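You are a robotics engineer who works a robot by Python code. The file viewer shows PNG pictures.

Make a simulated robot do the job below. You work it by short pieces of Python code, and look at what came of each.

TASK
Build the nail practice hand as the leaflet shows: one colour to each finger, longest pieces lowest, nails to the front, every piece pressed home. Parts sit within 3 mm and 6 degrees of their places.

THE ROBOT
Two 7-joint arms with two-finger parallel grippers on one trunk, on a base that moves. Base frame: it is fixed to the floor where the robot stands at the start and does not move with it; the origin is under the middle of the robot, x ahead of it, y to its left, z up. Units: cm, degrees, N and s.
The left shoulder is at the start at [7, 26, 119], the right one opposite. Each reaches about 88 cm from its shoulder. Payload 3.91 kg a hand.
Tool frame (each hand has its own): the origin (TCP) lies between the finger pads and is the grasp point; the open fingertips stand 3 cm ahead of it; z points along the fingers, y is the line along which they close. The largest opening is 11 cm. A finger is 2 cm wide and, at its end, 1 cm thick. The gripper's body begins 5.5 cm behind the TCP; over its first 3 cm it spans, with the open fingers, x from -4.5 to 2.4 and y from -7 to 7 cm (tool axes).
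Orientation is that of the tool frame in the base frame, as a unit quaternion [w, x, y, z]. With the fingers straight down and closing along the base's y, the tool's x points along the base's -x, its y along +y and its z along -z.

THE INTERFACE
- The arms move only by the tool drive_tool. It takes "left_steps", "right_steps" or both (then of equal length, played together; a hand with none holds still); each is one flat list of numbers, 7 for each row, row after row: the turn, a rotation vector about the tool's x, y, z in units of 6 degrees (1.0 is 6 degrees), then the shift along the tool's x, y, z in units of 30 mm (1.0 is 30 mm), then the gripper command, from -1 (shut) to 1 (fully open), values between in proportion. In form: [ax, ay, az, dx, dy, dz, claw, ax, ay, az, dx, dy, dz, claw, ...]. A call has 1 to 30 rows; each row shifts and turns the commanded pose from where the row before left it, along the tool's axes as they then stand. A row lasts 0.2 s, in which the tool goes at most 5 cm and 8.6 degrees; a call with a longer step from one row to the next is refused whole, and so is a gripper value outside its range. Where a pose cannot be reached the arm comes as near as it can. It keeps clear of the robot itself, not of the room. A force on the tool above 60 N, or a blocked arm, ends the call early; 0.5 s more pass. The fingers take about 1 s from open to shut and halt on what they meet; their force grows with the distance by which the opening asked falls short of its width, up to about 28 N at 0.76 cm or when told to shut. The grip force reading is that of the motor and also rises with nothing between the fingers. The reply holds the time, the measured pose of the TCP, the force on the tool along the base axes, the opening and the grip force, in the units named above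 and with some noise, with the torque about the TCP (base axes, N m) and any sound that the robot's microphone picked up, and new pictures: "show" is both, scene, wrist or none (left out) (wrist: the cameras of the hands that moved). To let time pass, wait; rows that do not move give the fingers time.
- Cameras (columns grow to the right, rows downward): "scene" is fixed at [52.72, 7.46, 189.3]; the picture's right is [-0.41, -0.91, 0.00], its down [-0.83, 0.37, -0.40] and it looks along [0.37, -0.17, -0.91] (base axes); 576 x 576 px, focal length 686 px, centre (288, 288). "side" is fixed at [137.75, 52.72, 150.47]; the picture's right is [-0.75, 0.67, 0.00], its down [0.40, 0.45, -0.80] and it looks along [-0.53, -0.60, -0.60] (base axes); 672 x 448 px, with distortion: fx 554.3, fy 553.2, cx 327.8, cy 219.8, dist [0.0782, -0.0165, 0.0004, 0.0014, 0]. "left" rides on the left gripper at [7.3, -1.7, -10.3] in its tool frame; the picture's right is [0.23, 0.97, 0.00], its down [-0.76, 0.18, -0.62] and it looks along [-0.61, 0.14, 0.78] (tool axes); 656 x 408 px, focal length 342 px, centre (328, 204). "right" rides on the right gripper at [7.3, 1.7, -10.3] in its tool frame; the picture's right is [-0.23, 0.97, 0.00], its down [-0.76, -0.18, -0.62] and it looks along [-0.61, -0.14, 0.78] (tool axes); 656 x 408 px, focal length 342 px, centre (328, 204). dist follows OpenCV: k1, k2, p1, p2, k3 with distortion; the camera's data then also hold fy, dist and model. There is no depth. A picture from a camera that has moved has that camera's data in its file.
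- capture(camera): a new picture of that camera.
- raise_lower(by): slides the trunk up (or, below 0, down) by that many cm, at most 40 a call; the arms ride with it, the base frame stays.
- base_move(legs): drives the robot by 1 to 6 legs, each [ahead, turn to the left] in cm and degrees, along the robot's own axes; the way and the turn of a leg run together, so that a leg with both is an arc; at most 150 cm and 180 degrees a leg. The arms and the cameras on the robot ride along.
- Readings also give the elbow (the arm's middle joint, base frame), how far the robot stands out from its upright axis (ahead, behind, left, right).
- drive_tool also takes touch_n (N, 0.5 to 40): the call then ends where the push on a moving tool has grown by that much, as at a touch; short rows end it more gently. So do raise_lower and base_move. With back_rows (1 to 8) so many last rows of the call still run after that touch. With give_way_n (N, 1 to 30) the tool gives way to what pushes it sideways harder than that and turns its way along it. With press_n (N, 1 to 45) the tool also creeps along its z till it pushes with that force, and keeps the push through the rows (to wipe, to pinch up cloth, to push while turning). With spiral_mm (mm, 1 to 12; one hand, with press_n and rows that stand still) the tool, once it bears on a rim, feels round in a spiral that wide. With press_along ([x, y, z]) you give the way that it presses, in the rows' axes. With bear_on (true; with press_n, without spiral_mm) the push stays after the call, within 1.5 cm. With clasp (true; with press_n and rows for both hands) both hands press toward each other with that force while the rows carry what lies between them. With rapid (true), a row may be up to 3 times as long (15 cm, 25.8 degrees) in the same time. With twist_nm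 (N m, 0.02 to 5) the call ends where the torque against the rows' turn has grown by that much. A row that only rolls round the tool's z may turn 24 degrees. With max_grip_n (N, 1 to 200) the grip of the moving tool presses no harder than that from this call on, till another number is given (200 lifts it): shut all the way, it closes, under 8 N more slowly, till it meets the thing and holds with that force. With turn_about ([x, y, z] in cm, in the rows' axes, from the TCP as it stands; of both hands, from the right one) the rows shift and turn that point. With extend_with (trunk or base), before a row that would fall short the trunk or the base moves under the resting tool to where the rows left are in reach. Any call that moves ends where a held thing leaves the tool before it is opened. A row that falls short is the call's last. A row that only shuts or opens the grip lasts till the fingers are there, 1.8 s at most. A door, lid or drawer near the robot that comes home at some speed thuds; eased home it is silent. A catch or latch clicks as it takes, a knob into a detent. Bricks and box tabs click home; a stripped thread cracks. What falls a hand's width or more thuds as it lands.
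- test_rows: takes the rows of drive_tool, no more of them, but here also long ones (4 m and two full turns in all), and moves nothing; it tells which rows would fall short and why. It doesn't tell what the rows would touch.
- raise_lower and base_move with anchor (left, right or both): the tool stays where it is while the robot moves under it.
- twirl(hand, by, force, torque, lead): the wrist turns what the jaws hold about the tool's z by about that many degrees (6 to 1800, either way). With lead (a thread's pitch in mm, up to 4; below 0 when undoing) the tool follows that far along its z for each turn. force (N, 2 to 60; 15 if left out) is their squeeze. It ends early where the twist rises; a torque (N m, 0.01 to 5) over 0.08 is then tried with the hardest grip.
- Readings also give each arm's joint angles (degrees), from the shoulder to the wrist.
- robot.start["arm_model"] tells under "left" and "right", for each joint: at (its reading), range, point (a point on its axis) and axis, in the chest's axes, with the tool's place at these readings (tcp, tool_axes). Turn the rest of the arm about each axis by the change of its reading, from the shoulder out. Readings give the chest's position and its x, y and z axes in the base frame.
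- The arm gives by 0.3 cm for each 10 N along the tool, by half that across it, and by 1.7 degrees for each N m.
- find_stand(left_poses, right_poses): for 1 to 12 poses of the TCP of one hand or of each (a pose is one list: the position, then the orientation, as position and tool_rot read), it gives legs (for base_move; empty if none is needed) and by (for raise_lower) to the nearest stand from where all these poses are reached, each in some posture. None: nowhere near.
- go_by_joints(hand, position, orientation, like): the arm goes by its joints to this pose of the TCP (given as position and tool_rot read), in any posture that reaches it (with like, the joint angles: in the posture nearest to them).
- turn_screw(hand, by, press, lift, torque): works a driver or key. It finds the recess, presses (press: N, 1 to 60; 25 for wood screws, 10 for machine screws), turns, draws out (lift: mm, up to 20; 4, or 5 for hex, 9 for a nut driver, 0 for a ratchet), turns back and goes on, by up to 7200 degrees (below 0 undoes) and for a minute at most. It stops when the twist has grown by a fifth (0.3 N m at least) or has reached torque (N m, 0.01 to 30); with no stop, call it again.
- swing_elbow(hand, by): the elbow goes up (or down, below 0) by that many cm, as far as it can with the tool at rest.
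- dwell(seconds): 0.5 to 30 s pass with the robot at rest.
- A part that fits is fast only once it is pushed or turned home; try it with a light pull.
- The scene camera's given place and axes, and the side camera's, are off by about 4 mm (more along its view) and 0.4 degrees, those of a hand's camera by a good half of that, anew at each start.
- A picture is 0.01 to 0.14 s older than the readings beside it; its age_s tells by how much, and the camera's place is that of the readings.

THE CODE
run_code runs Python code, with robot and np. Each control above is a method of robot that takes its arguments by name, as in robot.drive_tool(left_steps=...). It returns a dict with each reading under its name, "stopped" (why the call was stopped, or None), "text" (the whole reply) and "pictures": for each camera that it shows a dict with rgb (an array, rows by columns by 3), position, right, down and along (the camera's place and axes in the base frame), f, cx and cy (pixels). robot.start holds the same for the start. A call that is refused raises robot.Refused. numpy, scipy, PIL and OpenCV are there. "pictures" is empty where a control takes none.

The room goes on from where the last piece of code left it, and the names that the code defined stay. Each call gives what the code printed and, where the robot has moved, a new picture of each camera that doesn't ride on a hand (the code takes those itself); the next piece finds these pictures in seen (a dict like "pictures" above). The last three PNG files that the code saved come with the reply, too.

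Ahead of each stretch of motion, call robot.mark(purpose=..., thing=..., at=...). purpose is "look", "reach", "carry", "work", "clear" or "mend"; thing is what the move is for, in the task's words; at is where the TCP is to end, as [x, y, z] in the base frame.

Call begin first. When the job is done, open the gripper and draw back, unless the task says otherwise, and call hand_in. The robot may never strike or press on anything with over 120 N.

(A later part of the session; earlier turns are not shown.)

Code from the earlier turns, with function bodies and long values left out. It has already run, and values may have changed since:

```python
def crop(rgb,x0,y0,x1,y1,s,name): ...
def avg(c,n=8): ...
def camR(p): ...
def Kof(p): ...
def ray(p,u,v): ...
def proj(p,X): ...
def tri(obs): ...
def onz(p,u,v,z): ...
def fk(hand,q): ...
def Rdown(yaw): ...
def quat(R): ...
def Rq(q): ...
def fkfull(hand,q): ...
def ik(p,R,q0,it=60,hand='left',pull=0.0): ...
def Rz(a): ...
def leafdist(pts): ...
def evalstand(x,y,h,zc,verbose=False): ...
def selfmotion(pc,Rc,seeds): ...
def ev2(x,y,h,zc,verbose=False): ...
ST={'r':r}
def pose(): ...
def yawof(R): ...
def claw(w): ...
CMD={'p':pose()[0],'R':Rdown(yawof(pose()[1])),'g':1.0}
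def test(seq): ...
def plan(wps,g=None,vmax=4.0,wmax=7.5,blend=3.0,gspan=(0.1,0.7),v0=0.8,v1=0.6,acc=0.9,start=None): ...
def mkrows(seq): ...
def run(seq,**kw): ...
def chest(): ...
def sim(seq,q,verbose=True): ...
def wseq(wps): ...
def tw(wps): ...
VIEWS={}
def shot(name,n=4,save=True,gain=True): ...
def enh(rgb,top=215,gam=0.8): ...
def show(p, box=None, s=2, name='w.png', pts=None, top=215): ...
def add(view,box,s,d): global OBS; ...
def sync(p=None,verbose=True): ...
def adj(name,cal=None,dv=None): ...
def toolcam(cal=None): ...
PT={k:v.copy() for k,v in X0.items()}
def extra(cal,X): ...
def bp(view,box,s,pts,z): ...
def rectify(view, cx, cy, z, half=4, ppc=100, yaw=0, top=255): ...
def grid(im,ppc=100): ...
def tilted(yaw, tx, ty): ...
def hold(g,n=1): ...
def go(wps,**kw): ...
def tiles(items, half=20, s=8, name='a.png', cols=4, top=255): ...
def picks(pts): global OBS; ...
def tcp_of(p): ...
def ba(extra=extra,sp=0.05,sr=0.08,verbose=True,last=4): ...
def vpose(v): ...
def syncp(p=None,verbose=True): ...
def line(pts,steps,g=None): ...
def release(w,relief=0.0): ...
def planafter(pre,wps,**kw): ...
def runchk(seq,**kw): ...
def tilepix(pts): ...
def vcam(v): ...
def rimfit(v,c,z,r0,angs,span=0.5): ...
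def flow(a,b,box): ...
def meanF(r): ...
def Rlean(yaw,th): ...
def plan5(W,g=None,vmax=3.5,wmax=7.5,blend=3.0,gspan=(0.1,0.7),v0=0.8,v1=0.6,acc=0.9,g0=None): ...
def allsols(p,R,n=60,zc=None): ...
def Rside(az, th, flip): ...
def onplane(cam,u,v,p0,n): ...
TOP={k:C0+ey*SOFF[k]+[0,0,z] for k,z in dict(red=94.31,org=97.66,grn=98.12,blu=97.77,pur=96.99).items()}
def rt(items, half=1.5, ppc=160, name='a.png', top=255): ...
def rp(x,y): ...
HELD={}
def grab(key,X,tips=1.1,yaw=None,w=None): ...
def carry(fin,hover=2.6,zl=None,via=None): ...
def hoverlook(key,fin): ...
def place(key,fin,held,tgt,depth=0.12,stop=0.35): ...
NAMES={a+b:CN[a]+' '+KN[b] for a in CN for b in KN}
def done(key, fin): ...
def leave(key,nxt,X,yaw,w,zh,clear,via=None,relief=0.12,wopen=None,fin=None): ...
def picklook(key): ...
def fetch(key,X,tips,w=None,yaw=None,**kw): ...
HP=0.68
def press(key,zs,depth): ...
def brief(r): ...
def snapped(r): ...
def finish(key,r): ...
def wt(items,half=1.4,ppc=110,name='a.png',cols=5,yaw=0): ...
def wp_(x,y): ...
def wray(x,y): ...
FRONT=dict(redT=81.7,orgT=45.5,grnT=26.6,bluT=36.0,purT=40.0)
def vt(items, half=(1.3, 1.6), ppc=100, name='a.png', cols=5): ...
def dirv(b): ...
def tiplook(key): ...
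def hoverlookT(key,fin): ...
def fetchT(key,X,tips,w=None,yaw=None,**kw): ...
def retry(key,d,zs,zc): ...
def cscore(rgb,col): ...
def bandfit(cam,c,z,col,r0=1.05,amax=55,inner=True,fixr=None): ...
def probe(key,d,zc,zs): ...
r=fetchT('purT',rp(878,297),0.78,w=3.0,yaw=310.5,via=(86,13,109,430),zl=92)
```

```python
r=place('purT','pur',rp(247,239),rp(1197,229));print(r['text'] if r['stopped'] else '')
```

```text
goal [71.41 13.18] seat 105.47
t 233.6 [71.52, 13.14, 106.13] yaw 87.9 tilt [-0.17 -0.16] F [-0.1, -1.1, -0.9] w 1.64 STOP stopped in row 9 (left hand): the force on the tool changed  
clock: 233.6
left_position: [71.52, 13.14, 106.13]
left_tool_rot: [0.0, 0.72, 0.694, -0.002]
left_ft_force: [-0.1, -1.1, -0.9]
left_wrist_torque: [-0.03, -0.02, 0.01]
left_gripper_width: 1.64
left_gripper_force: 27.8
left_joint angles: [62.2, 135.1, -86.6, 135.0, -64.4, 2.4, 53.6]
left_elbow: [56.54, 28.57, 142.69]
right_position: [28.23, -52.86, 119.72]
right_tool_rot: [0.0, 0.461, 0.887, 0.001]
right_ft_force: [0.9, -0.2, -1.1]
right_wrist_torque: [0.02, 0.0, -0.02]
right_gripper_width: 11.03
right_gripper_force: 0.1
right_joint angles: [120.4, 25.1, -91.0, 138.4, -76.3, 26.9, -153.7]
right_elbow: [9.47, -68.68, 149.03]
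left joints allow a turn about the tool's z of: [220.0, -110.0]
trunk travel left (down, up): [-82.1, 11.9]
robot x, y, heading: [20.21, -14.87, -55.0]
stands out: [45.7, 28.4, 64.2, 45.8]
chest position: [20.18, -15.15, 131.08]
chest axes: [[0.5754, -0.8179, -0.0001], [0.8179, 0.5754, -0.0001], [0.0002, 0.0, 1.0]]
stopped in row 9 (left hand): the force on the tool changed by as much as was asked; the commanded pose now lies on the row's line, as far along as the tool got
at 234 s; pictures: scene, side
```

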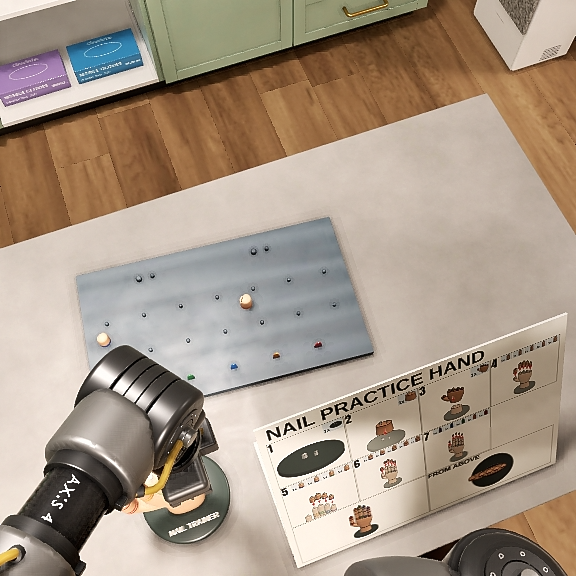

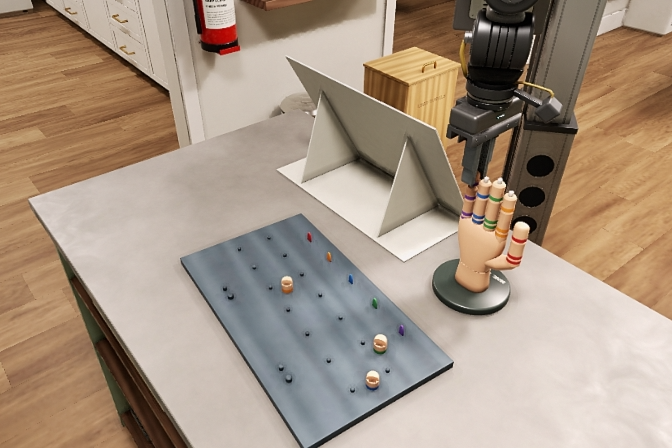

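```python
p=shot('purT_c',save=False);t,R=tcp_of(p);print(t,CMD['p'])
rt([('purT_c',t+R@[0,0,HELD['top']],'held ledge'),('purT_c',t+R@[0,0,HELD['foot']],'held foot'),('purT_c',TOP['pur']-[0,0,HP],'seat')])
show(p,(260,180,400,330),5,'w.png')
```

```text
[ 71.48  13.1  106.18] [ 71.41  13.18 105.82]
at 234 s; pictures: a.png, w.png
```

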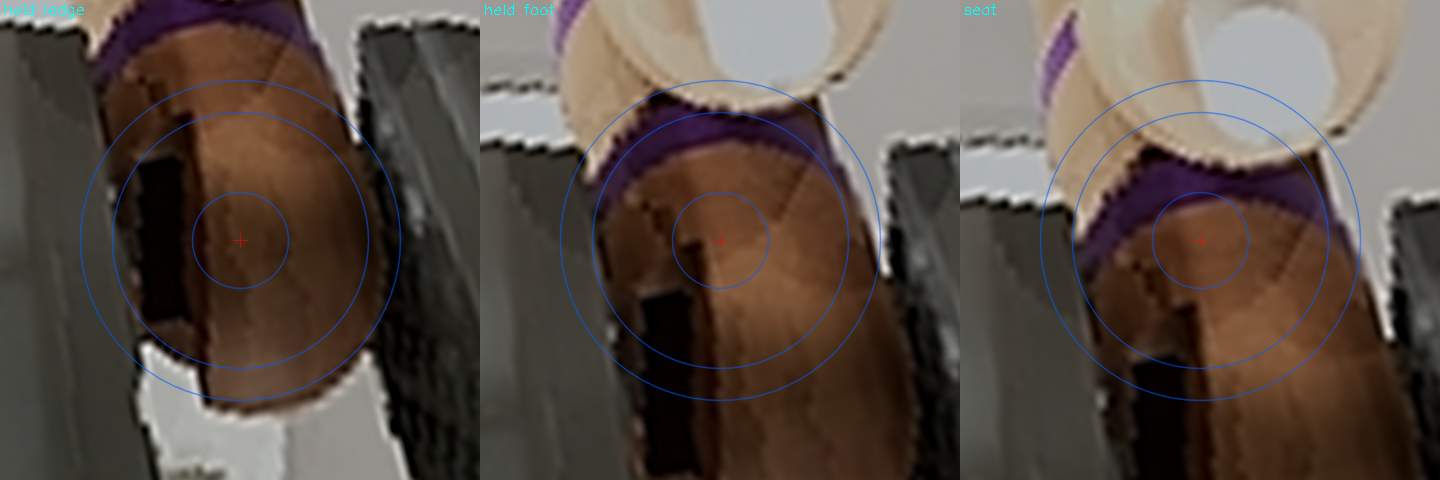

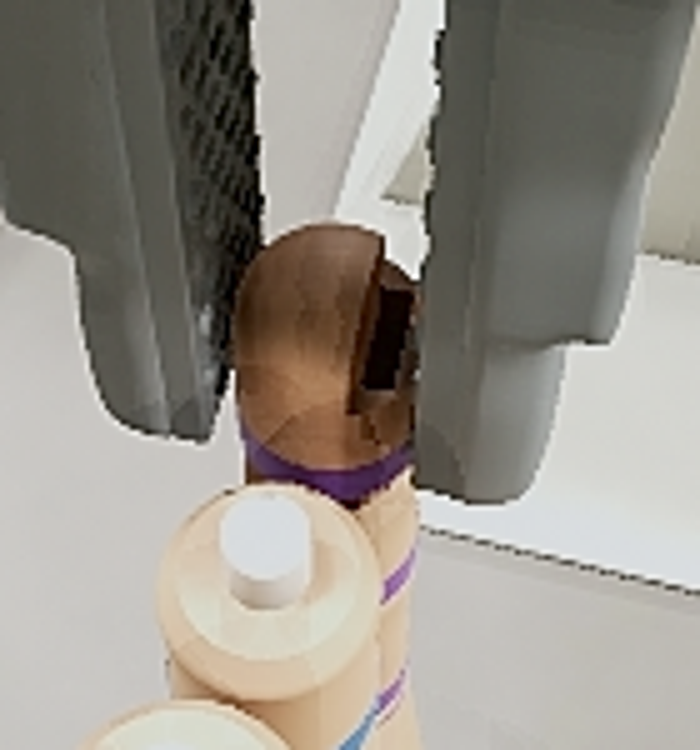

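```python
def pushT(key,zc,zs,d=(0,0),depth=0.25,lim=13):
    CMD['p']=np.array([CMD['p'][0],CMD['p'][1],zc]);x,y,z=CMD['p']
    robot.mark(purpose='work',thing='press the '+NAMES[key]+' home',at=[float(x+d[0]),float(y+d[1]),float(zs)])
    seq=line([(x+d[0],y+d[1],z-0.15),(x+d[0],y+d[1],zs-depth)],[1,4]);seq+=[seq[-1]]*2
    r=run(seq,touch_n=lim);print(meanF(r));return r
r=pushT('purT',106.14,105.5,d=(-0.04,0.0))
```

```text
t 235.1 [71.35, 13.02, 105.59] yaw 87.9 tilt [ 0.08 -0.24] F [0.4, -0.9, 7.4] w 1.64  ['heard: snap']
['left_mean force: [-0.72, -0.42, 7.96]', 'heard: snap']
at 235 s; pictures: scene, side
```

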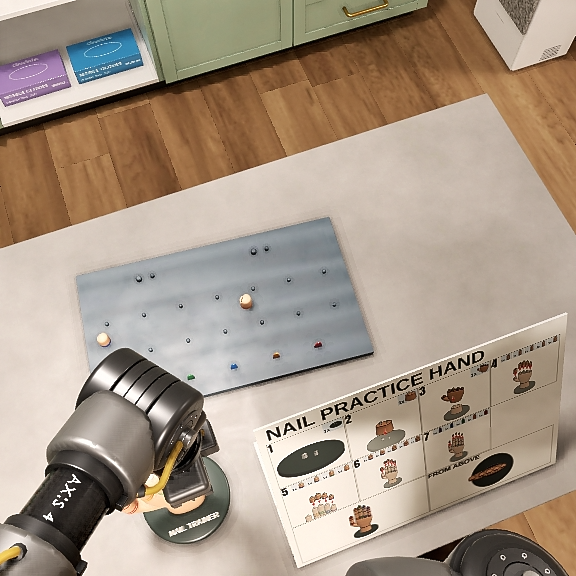

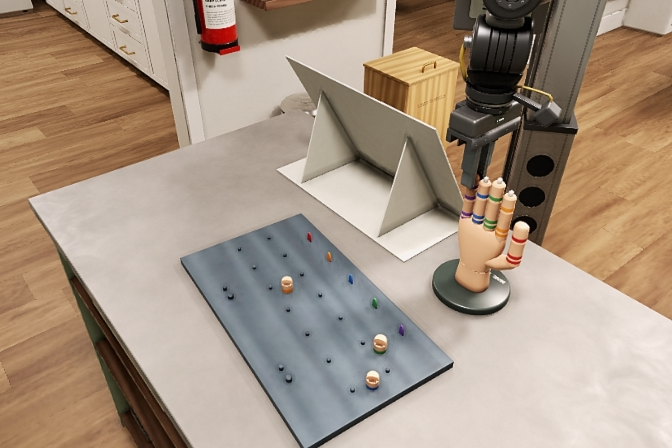

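```python
if finish('purT',r):
    r=leave('purT','bluT',PT['bluT'],270+FRONT['bluT'],3.3,89.7,105.3,relief=0.25)
    if r: tiplook('bluT')
```

```text
new top pur [ 71.47  13.09 103.27] seen axis [ 71.45  13.12 103.27]
t 236.0 [71.31, 13.05, 105.54] yaw 87.9 tilt [ 0.08 -0.24] F [-0.5, -0.8, 0.0] w 2.87  
t 241.2 [99.6, 19.92, 89.8] yaw -53.8 tilt [-0.15  0.21] F [0.1, -0.2, 0.2] w 3.26  
  q [23.3, 86.5, -72.9, 43.4, -49.2, 30.8, -121.0] chest 131.34 elbow [77.63, 13.41, 127.14]
  est [99.59 19.89 89.78] yaw -53.92 tilt [-0.11  0.09]
at 241 s; pictures: scene, side, a.png, w.png
```

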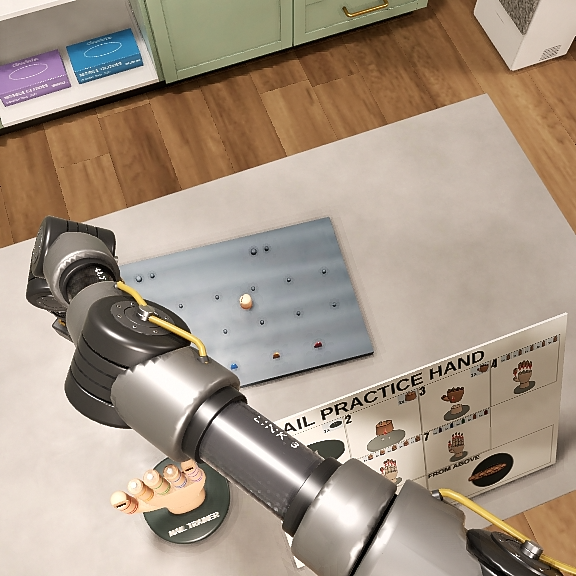

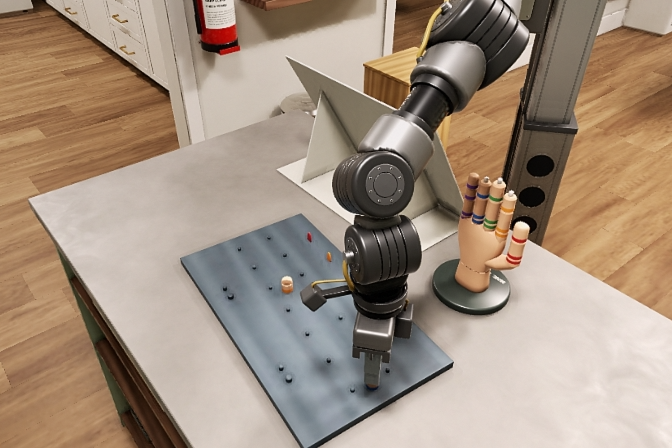

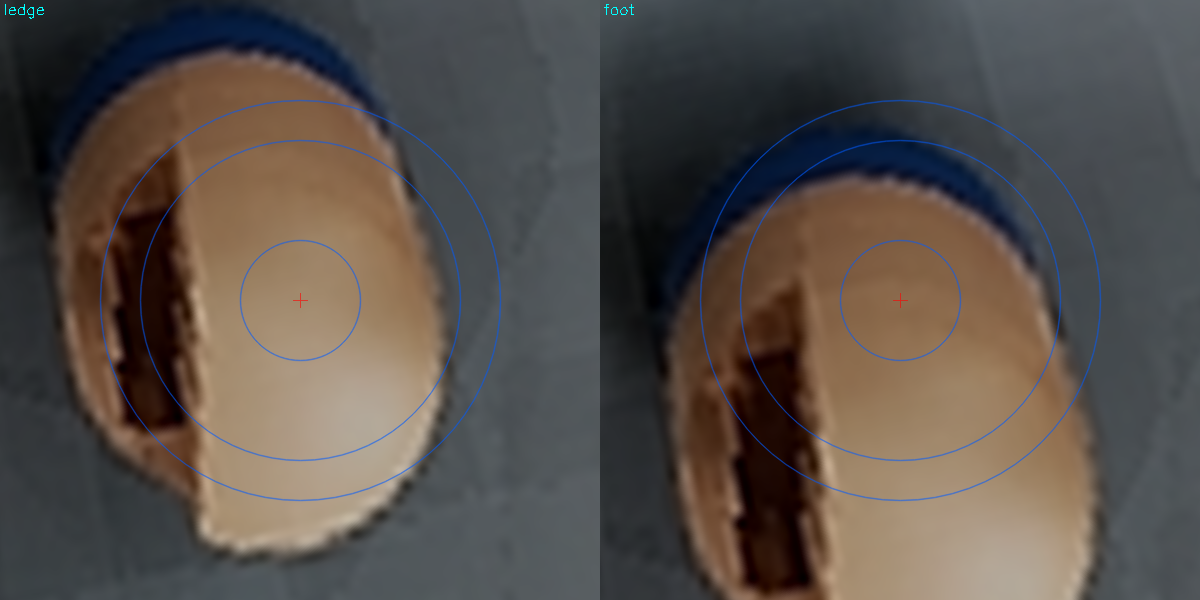

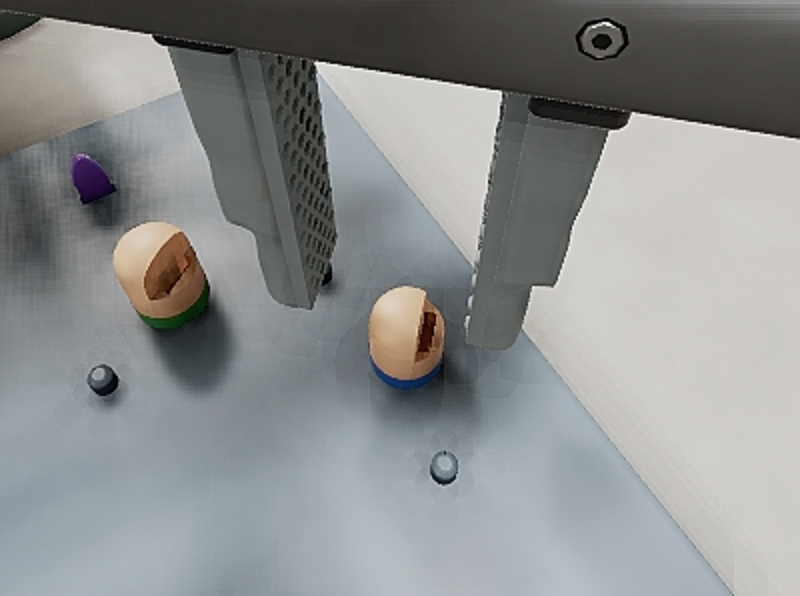

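```python
r=fetchT('bluT',rp(853,320),0.78,w=3.0,yaw=308.5,via=(85,16,110.8,430),zl=93)
```

```text
t 242.6 [99.65, 20.13, 87.04] yaw -51.3 tilt [-0.1   0.05] F [0.1, -0.4, 0.4] w 1.76  
  q [24.9, 81.0, -75.4, 34.5, -49.3, 33.2, -121.7] chest 131.34 elbow [78.19, 11.77, 123.72]
  held {'key': 'bluT', 'foot': np.float64(3.7832060639364187), 'top': np.float64(2.2832060639364187), 'w': 1.76}
t 247.9 [71.52, 15.17, 110.61] yaw 87.6 tilt [-0.08 -0.08] F [0.5, 0.7, -0.2] w 1.74  
  q [59.5, 140.9, -78.8, 133.1, -67.5, 10.9, 49.2] chest 131.01 elbow [53.47, 28.3, 145.44]
  est [ 71.59  15.19 110.67] yaw 87.50 tilt [ 0.01 -0.01]
at 248 s; pictures: scene, side, a.png, w.png
```

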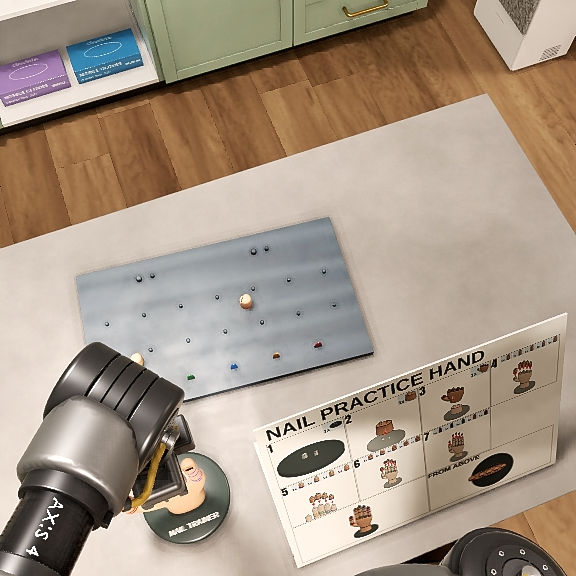

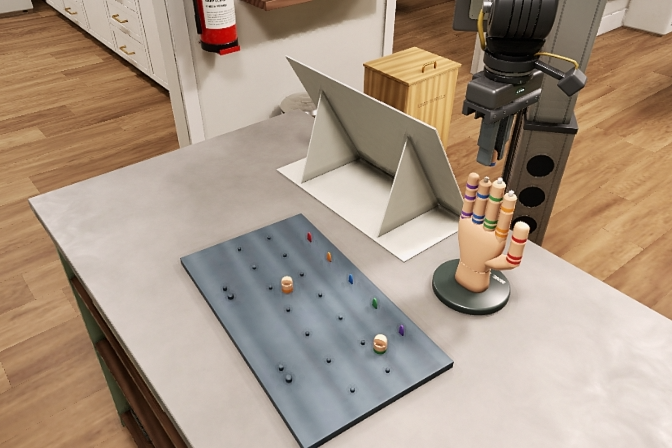

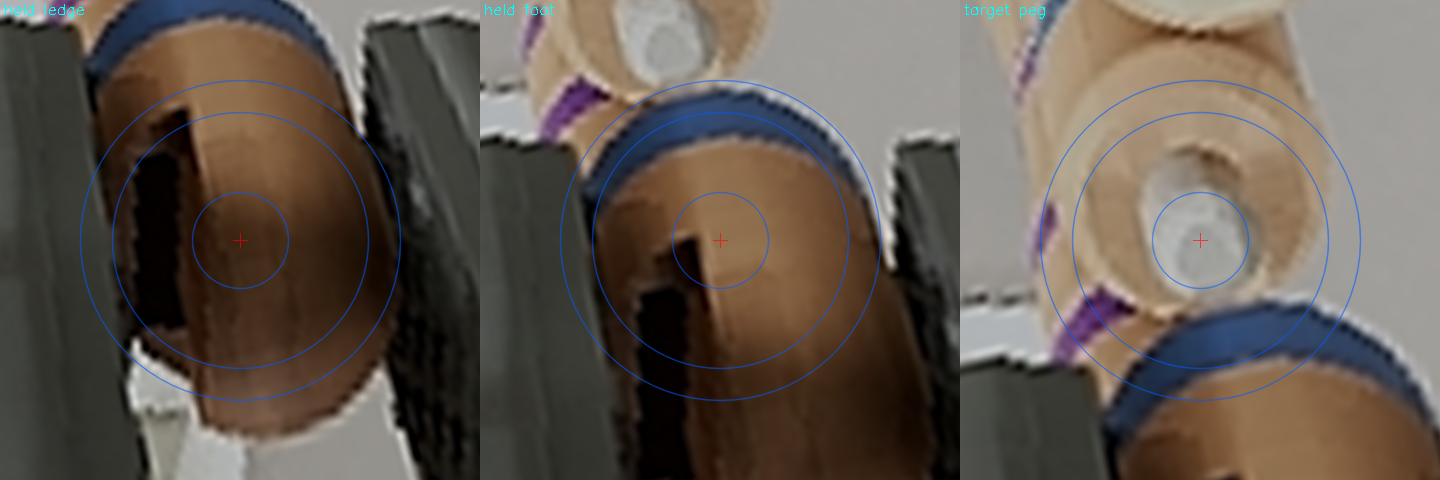

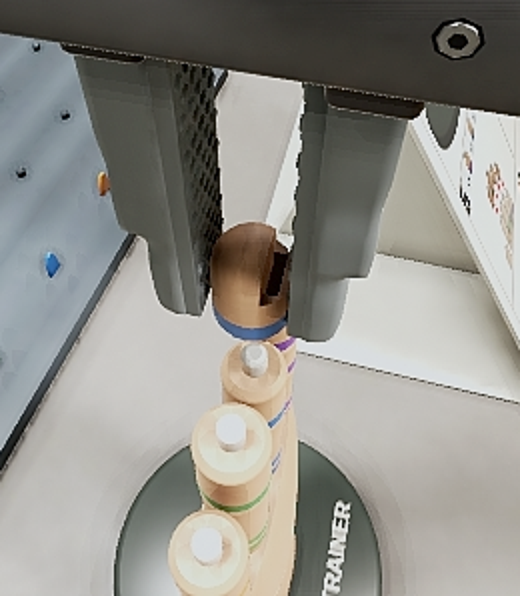

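```python
def placeT(key,fin,held,tgt,depth=0.22,lim=13):
    t,R=tcp_of(VIEWS[key+'_h'])
    off=held-(t+R@[0,0,HELD['top']]); off=off+R[:,2]*HELD['foot']; off[2]=0
    g=tgt-off;zs=TOP[fin][2]-HP+HELD['foot'];z0=CMD['p'][2];print('  goal',g[:2],'seat',round(zs,2));ST['zs']=zs
    robot.mark(purpose='carry',thing=NAMES[key]+' onto its peg',at=[float(g[0]),float(g[1]),float(zs)])
    r=run(line([(g[0],g[1],z0-0.8),(g[0],g[1],zs+1.0)],[2,max(1,int(np.ceil((z0-0.8-zs-1.0)/0.5)))]),touch_n=4)
    if r['stopped'] or 'heard' in r['text']: return r
    robot.mark(purpose='work',thing='press the '+NAMES[key]+' home',at=[float(g[0]),float(g[1]),float(zs)])
    e=g[:2]-pose()[0][:2];print('  err',e)
    seq=line([(g[0],g[1],zs-depth)],[7]);seq+=[seq[-1]]*2
    r=run(seq,touch_n=lim);print(meanF(r));return r
r=placeT('bluT','blu',rp(247,241),rp(1197,240))
```

```text
goal [71.47 15.29] seat 107.38
t 249.3 [71.51, 15.5, 108.35] yaw 87.6 tilt [-0.08  0.08] F [0.7, -0.3, -0.3] w 1.74  
  err [-0.04 -0.21]
t 251.3 [71.37, 15.34, 107.47] yaw 87.6 tilt [ 0.16 -0.17] F [1.2, 0.8, 6.4] w 1.74  ['heard: snap']
['left_mean force: [0.58, 0.17, 7.77]', 'heard: snap']
at 251 s; pictures: scene, side
```

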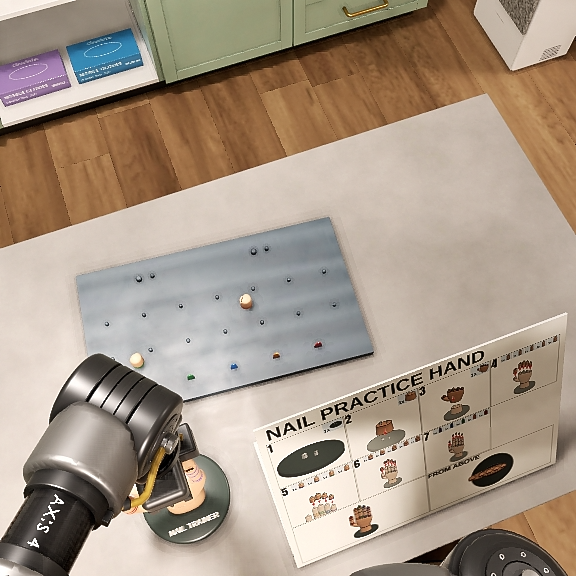

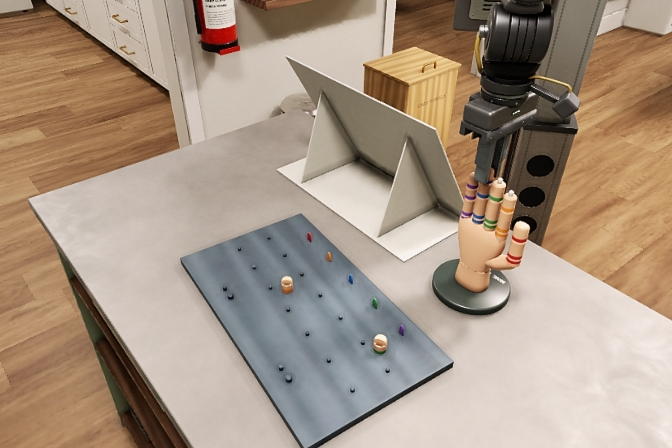

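```python
if finish('bluT',r):
    r=leave('bluT','grnT',PT['grnT'],270+FRONT['grnT']+1,3.4,89.7,106.8,relief=0.25)
    if r: tiplook('grnT')
```

```text
new top blu [ 71.53  15.28 105.26] seen axis [ 71.35  15.32 105.26]
t 252.2 [71.47, 15.39, 107.61] yaw 88.1 tilt [ 0.08 -0.08] F [-0.9, -0.6, 0.1] w 2.96  
t 257.6 [94.15, 16.11, 89.7] yaw -62.3 tilt [-0.35  0.08] F [0.7, 0.5, 0.0] w 3.35  
  q [30.1, 96.9, -86.2, 73.2, -36.5, 20.0, -110.8] chest 131.24 elbow [75.91, 16.39, 132.7]
  est [94.15 16.17 89.79] yaw -62.29 tilt [-0.38 -0.02]
at 258 s; pictures: scene, side, a.png, w.png
```

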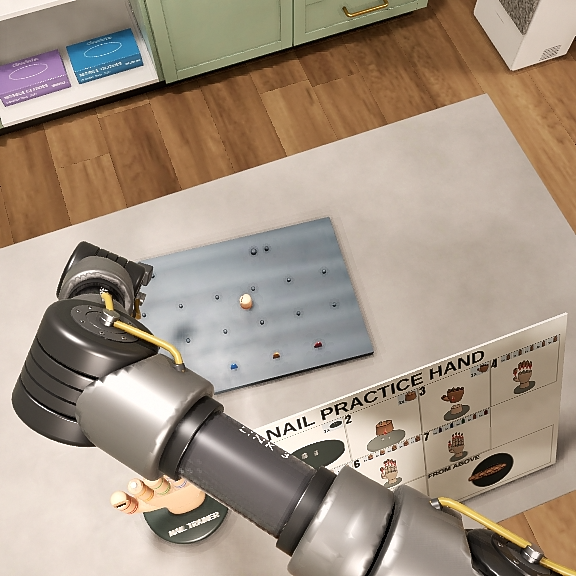

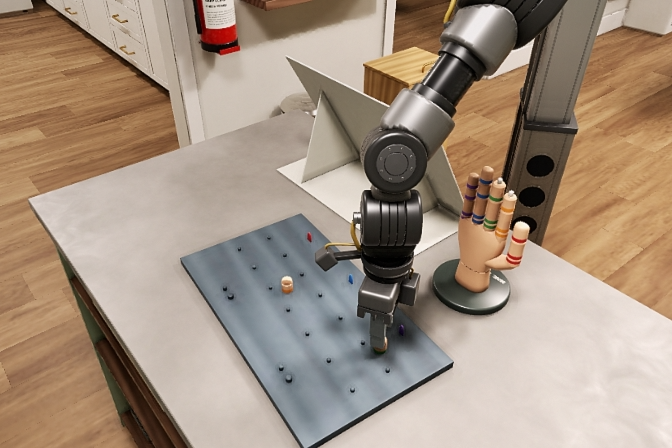

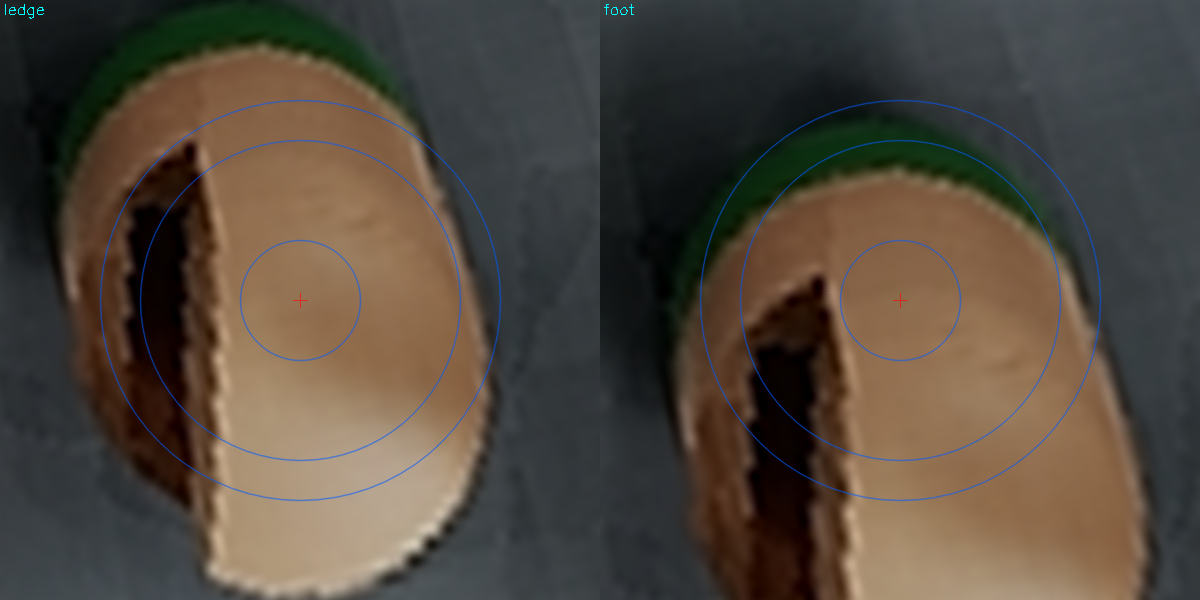

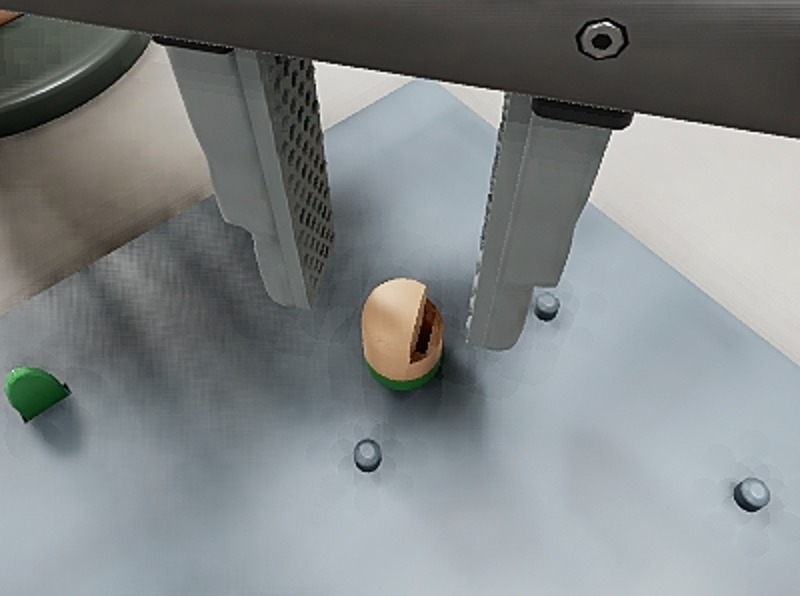

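```python
r=fetchT('grnT',rp(874,324),0.78,w=3.1,yaw=297.6,via=(84,18,112,428),zl=94)
```

```text
t 259.1 [94.1, 16.31, 86.97] yaw -62.7 tilt [-0.08 -0.35] F [1.0, -0.1, 1.0] w 1.9  
  q [28.4, 93.7, -88.5, 70.2, -32.0, 20.5, -109.8] chest 131.24 elbow [76.95, 15.61, 130.84]
  held {'key': 'grnT', 'foot': np.float64(3.737180544999589), 'top': np.float64(2.237180544999589), 'w': 1.9}
t 264.5 [71.46, 17.73, 111.81] yaw 87.7 tilt [-0.08  0.08] F [0.7, -0.8, -0.5] w 1.9  
  q [60.2, 143.2, -79.2, 129.7, -68.8, 12.9, 43.7] chest 131.28 elbow [51.93, 28.56, 145.67]
  est [ 71.54  17.74 111.82] yaw 87.57 tilt [-0.01  0.06]
at 265 s; pictures: scene, side, a.png, w.png
```

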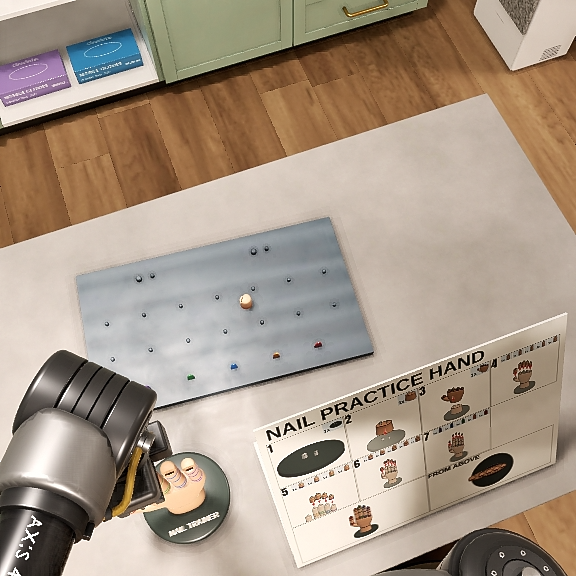

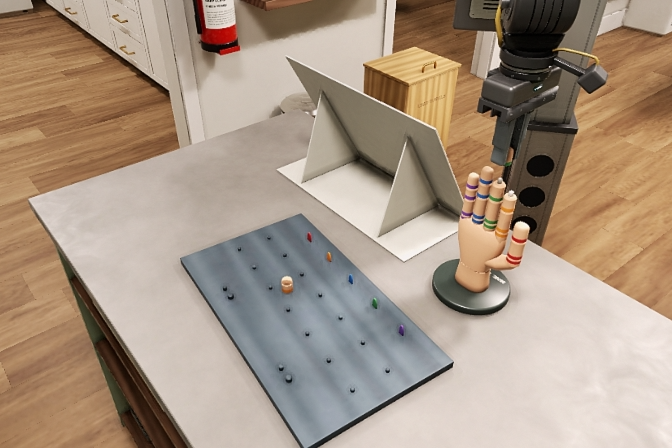

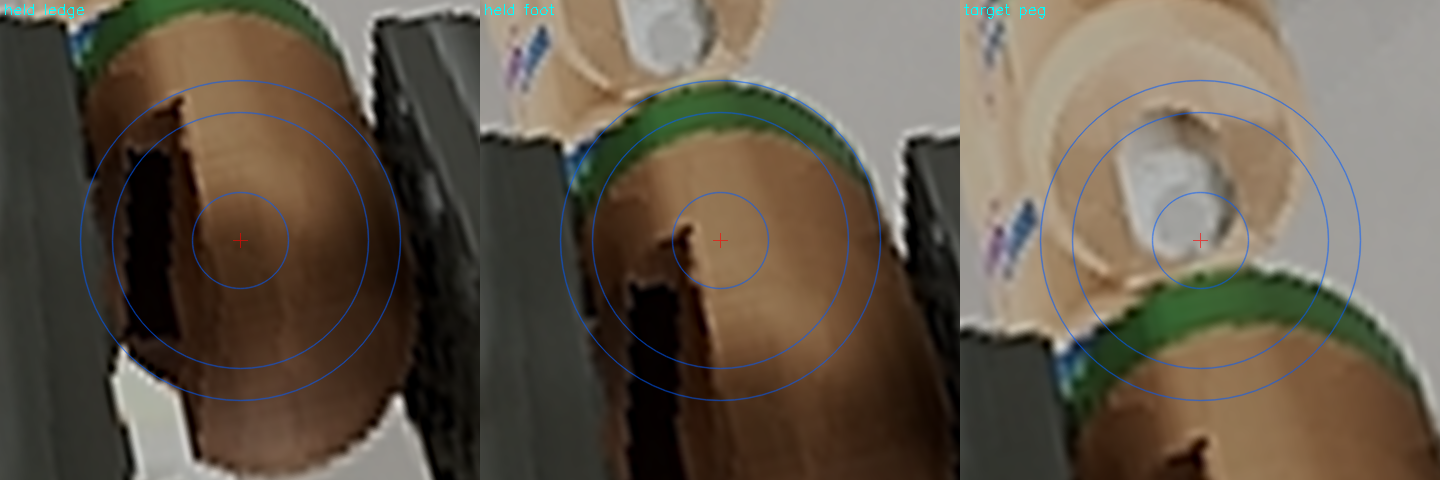

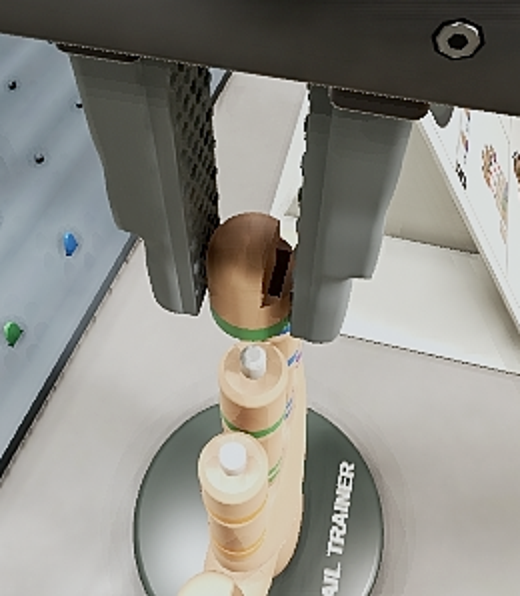

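```python
r=placeT('grnT','grn',rp(247,245),rp(1182,208))
```

```text
goal [71.5  17.86] seat 108.44
t 266.1 [71.7, 17.8, 109.36] yaw 87.6 tilt [-0.08  0.08] F [0.1, 0.0, -0.5] w 1.9  
  err [-0.2   0.06]
t 268.1 [71.49, 17.8, 108.47] yaw 87.6 tilt [-0.08  0.08] F [1.0, -0.9, 7.9] w 1.9  
['left_mean force: [0.3, -0.91, 8.38]']
at 268 s; pictures: scene, side
```

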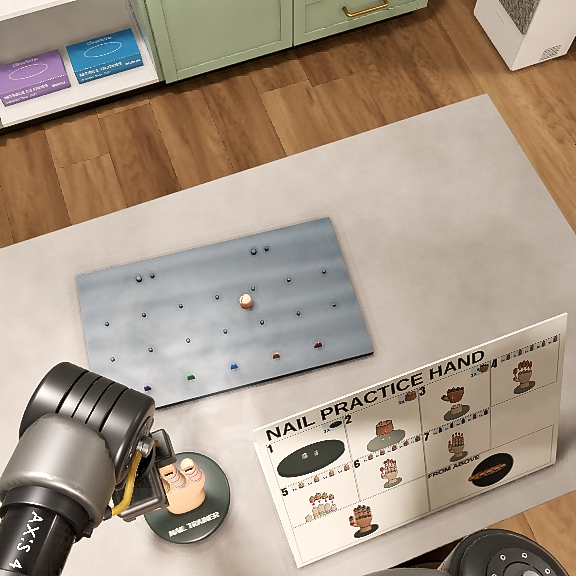

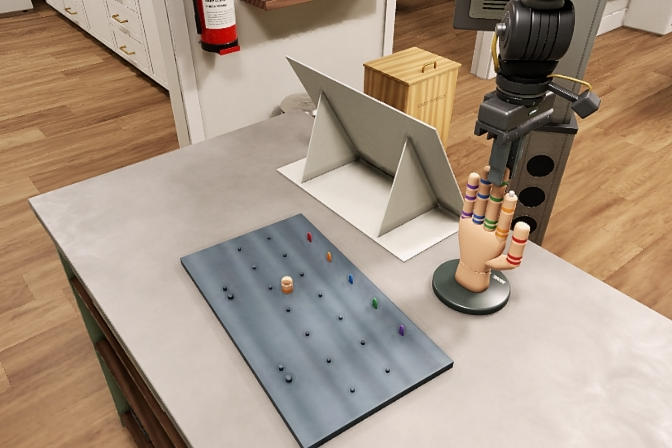

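```python
def more(d=0.13):
    seq=line([CMD['p']-[0,0,d]],[1]);seq+=[seq[-1]]*2
    r=run(seq);print(meanF(r));return r
r=more()
```

```text
t 268.8 [71.57, 17.69, 108.27] yaw 87.6 tilt [0.08 0.08] F [0.7, -0.9, 7.5] w 1.9  ['heard: snap']
['left_mean force: [0.56, -1.05, 7.9]', 'heard: snap']
at 269 s; pictures: scene, side
```

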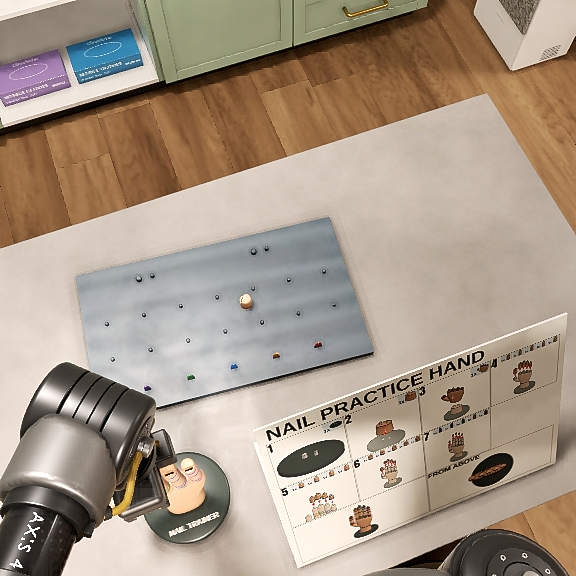

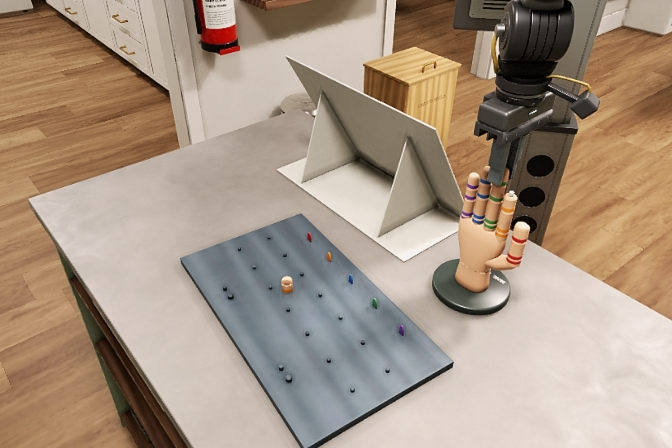

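```python
if finish('grnT',r):
    r=leave('grnT','orgT',PT['orgT'],270+FRONT['orgT']+1,3.4,89.7,107.9,relief=0.25,via=(86,15,110.5,425))
    if r: tiplook('orgT')
```

```text
new top grn [ 71.64  17.63 106.13] seen axis [ 71.55  17.72 106.13]
t 269.9 [71.6, 17.73, 108.23] yaw 87.6 tilt [0.08 0.08] F [0.2, 0.5, -1.1] w 3.09  
t 274.9 [96.66, -3.72, 89.66] yaw -43.3 tilt [-0.04 -0.11] F [-0.1, 0.1, 0.2] w 3.37  
  q [35.7, 79.9, -55.3, 72.6, -69.3, -2.3, -89.0] chest 131.16 elbow [79.48, 10.0, 124.53]
  est [96.68 -3.75 89.71] yaw -43.53 tilt [0.03 0.01]
at 275 s; pictures: scene, side, a.png, w.png
```

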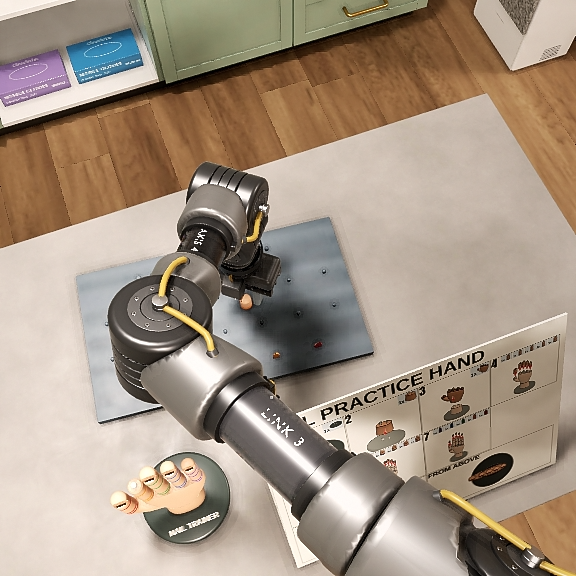

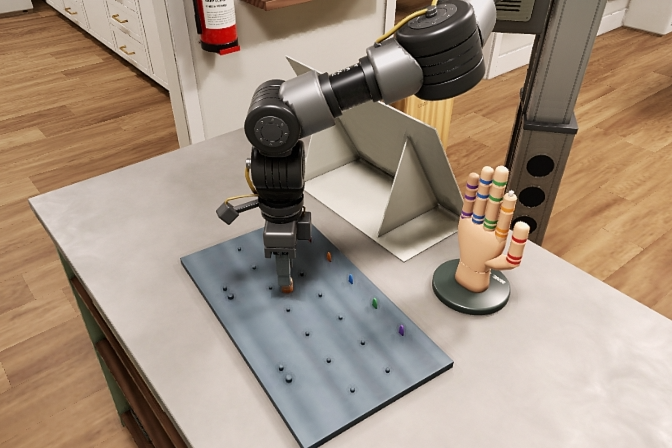

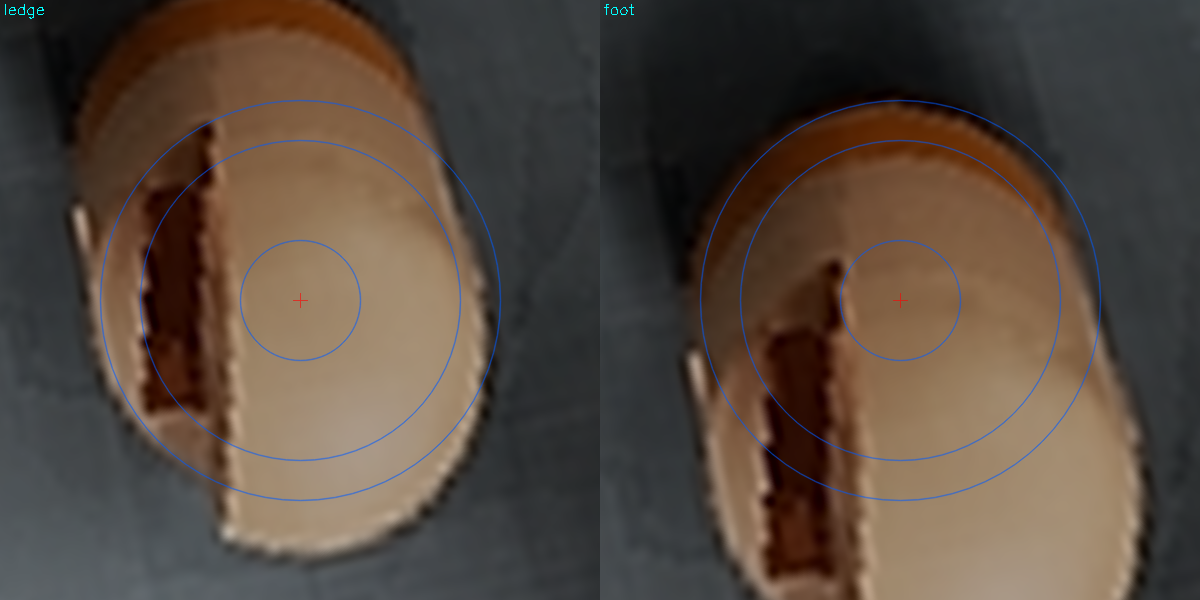

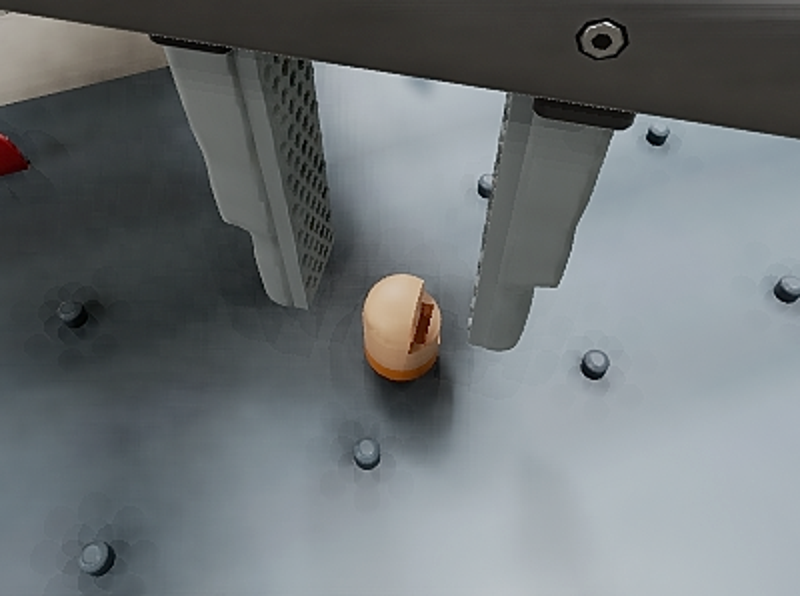

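```python
r=fetchT('orgT',rp(888,300),0.78,w=3.1,yaw=315.9,via=(85,21.5,111.5,432),zl=93)
```

```text
t 276.5 [96.5, -3.44, 86.99] yaw -44.0 tilt [ 0.06 -0.15] F [0.8, 0.1, 2.0] w 1.8  
  q [33.5, 78.0, -56.4, 70.3, -65.7, -2.1, -90.6] chest 131.17 elbow [79.28, 9.26, 123.41]
  held {'key': 'orgT', 'foot': np.float64(3.758134950886884), 'top': np.float64(2.258134950886884), 'w': 1.8}
t 281.4 [71.65, 19.88, 110.62] yaw 87.7 tilt [0.   0.16] F [0.0, -0.8, -0.1] w 1.8  
  q [60.5, 144.2, -83.8, 126.2, -66.4, 11.8, 38.5] chest 131.19 elbow [51.08, 28.78, 145.73]
  est [ 71.72  19.8  110.69] yaw 87.75 tilt [0.07 0.2 ]
at 281 s; pictures: scene, side, a.png, w.png
```

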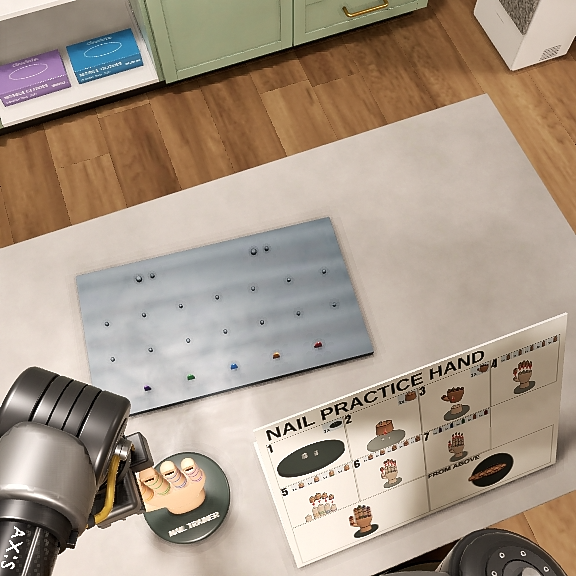

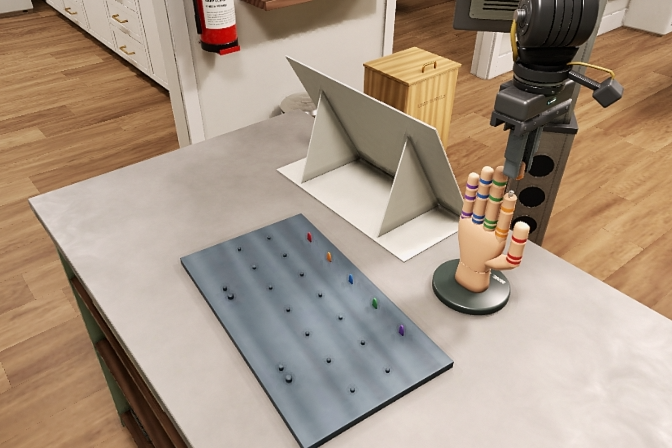

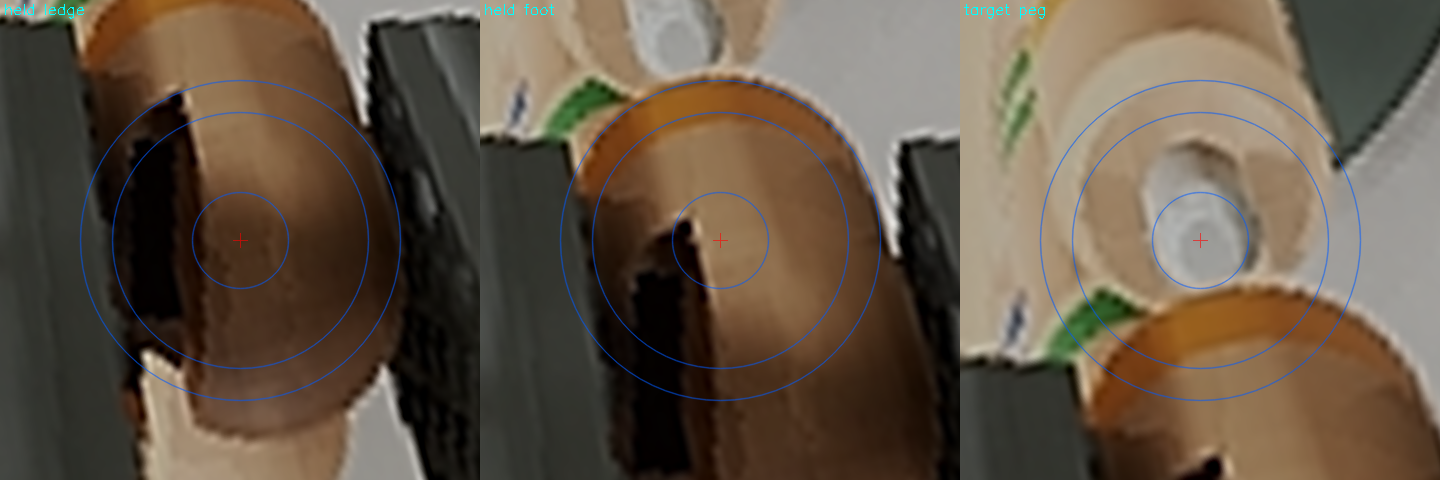

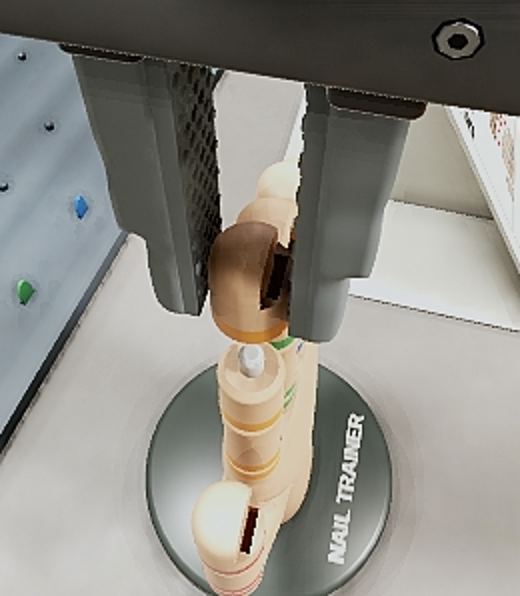

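```python
r=placeT('orgT','org',rp(247,229),rp(1200,233),depth=0.27)
if r and not r['stopped'] and 'heard' not in r['text'] and r['left_mean force'][2]<11: r=more()
```

```text
goal [71.69 19.84] seat 107.33
t 283.1 [71.52, 19.93, 108.21] yaw 87.7 tilt [0.08 0.08] F [-0.1, 0.4, -0.5] w 1.8  
  err [ 0.17 -0.09]
t 285.1 [71.63, 19.74, 107.3] yaw 87.6 tilt [0.33 0.16] F [0.7, -0.5, 7.7] w 1.8  ['heard: snap']
['left_mean force: [1.53, 0.41, 8.29]', 'heard: snap']
at 285 s; pictures: scene, side
```

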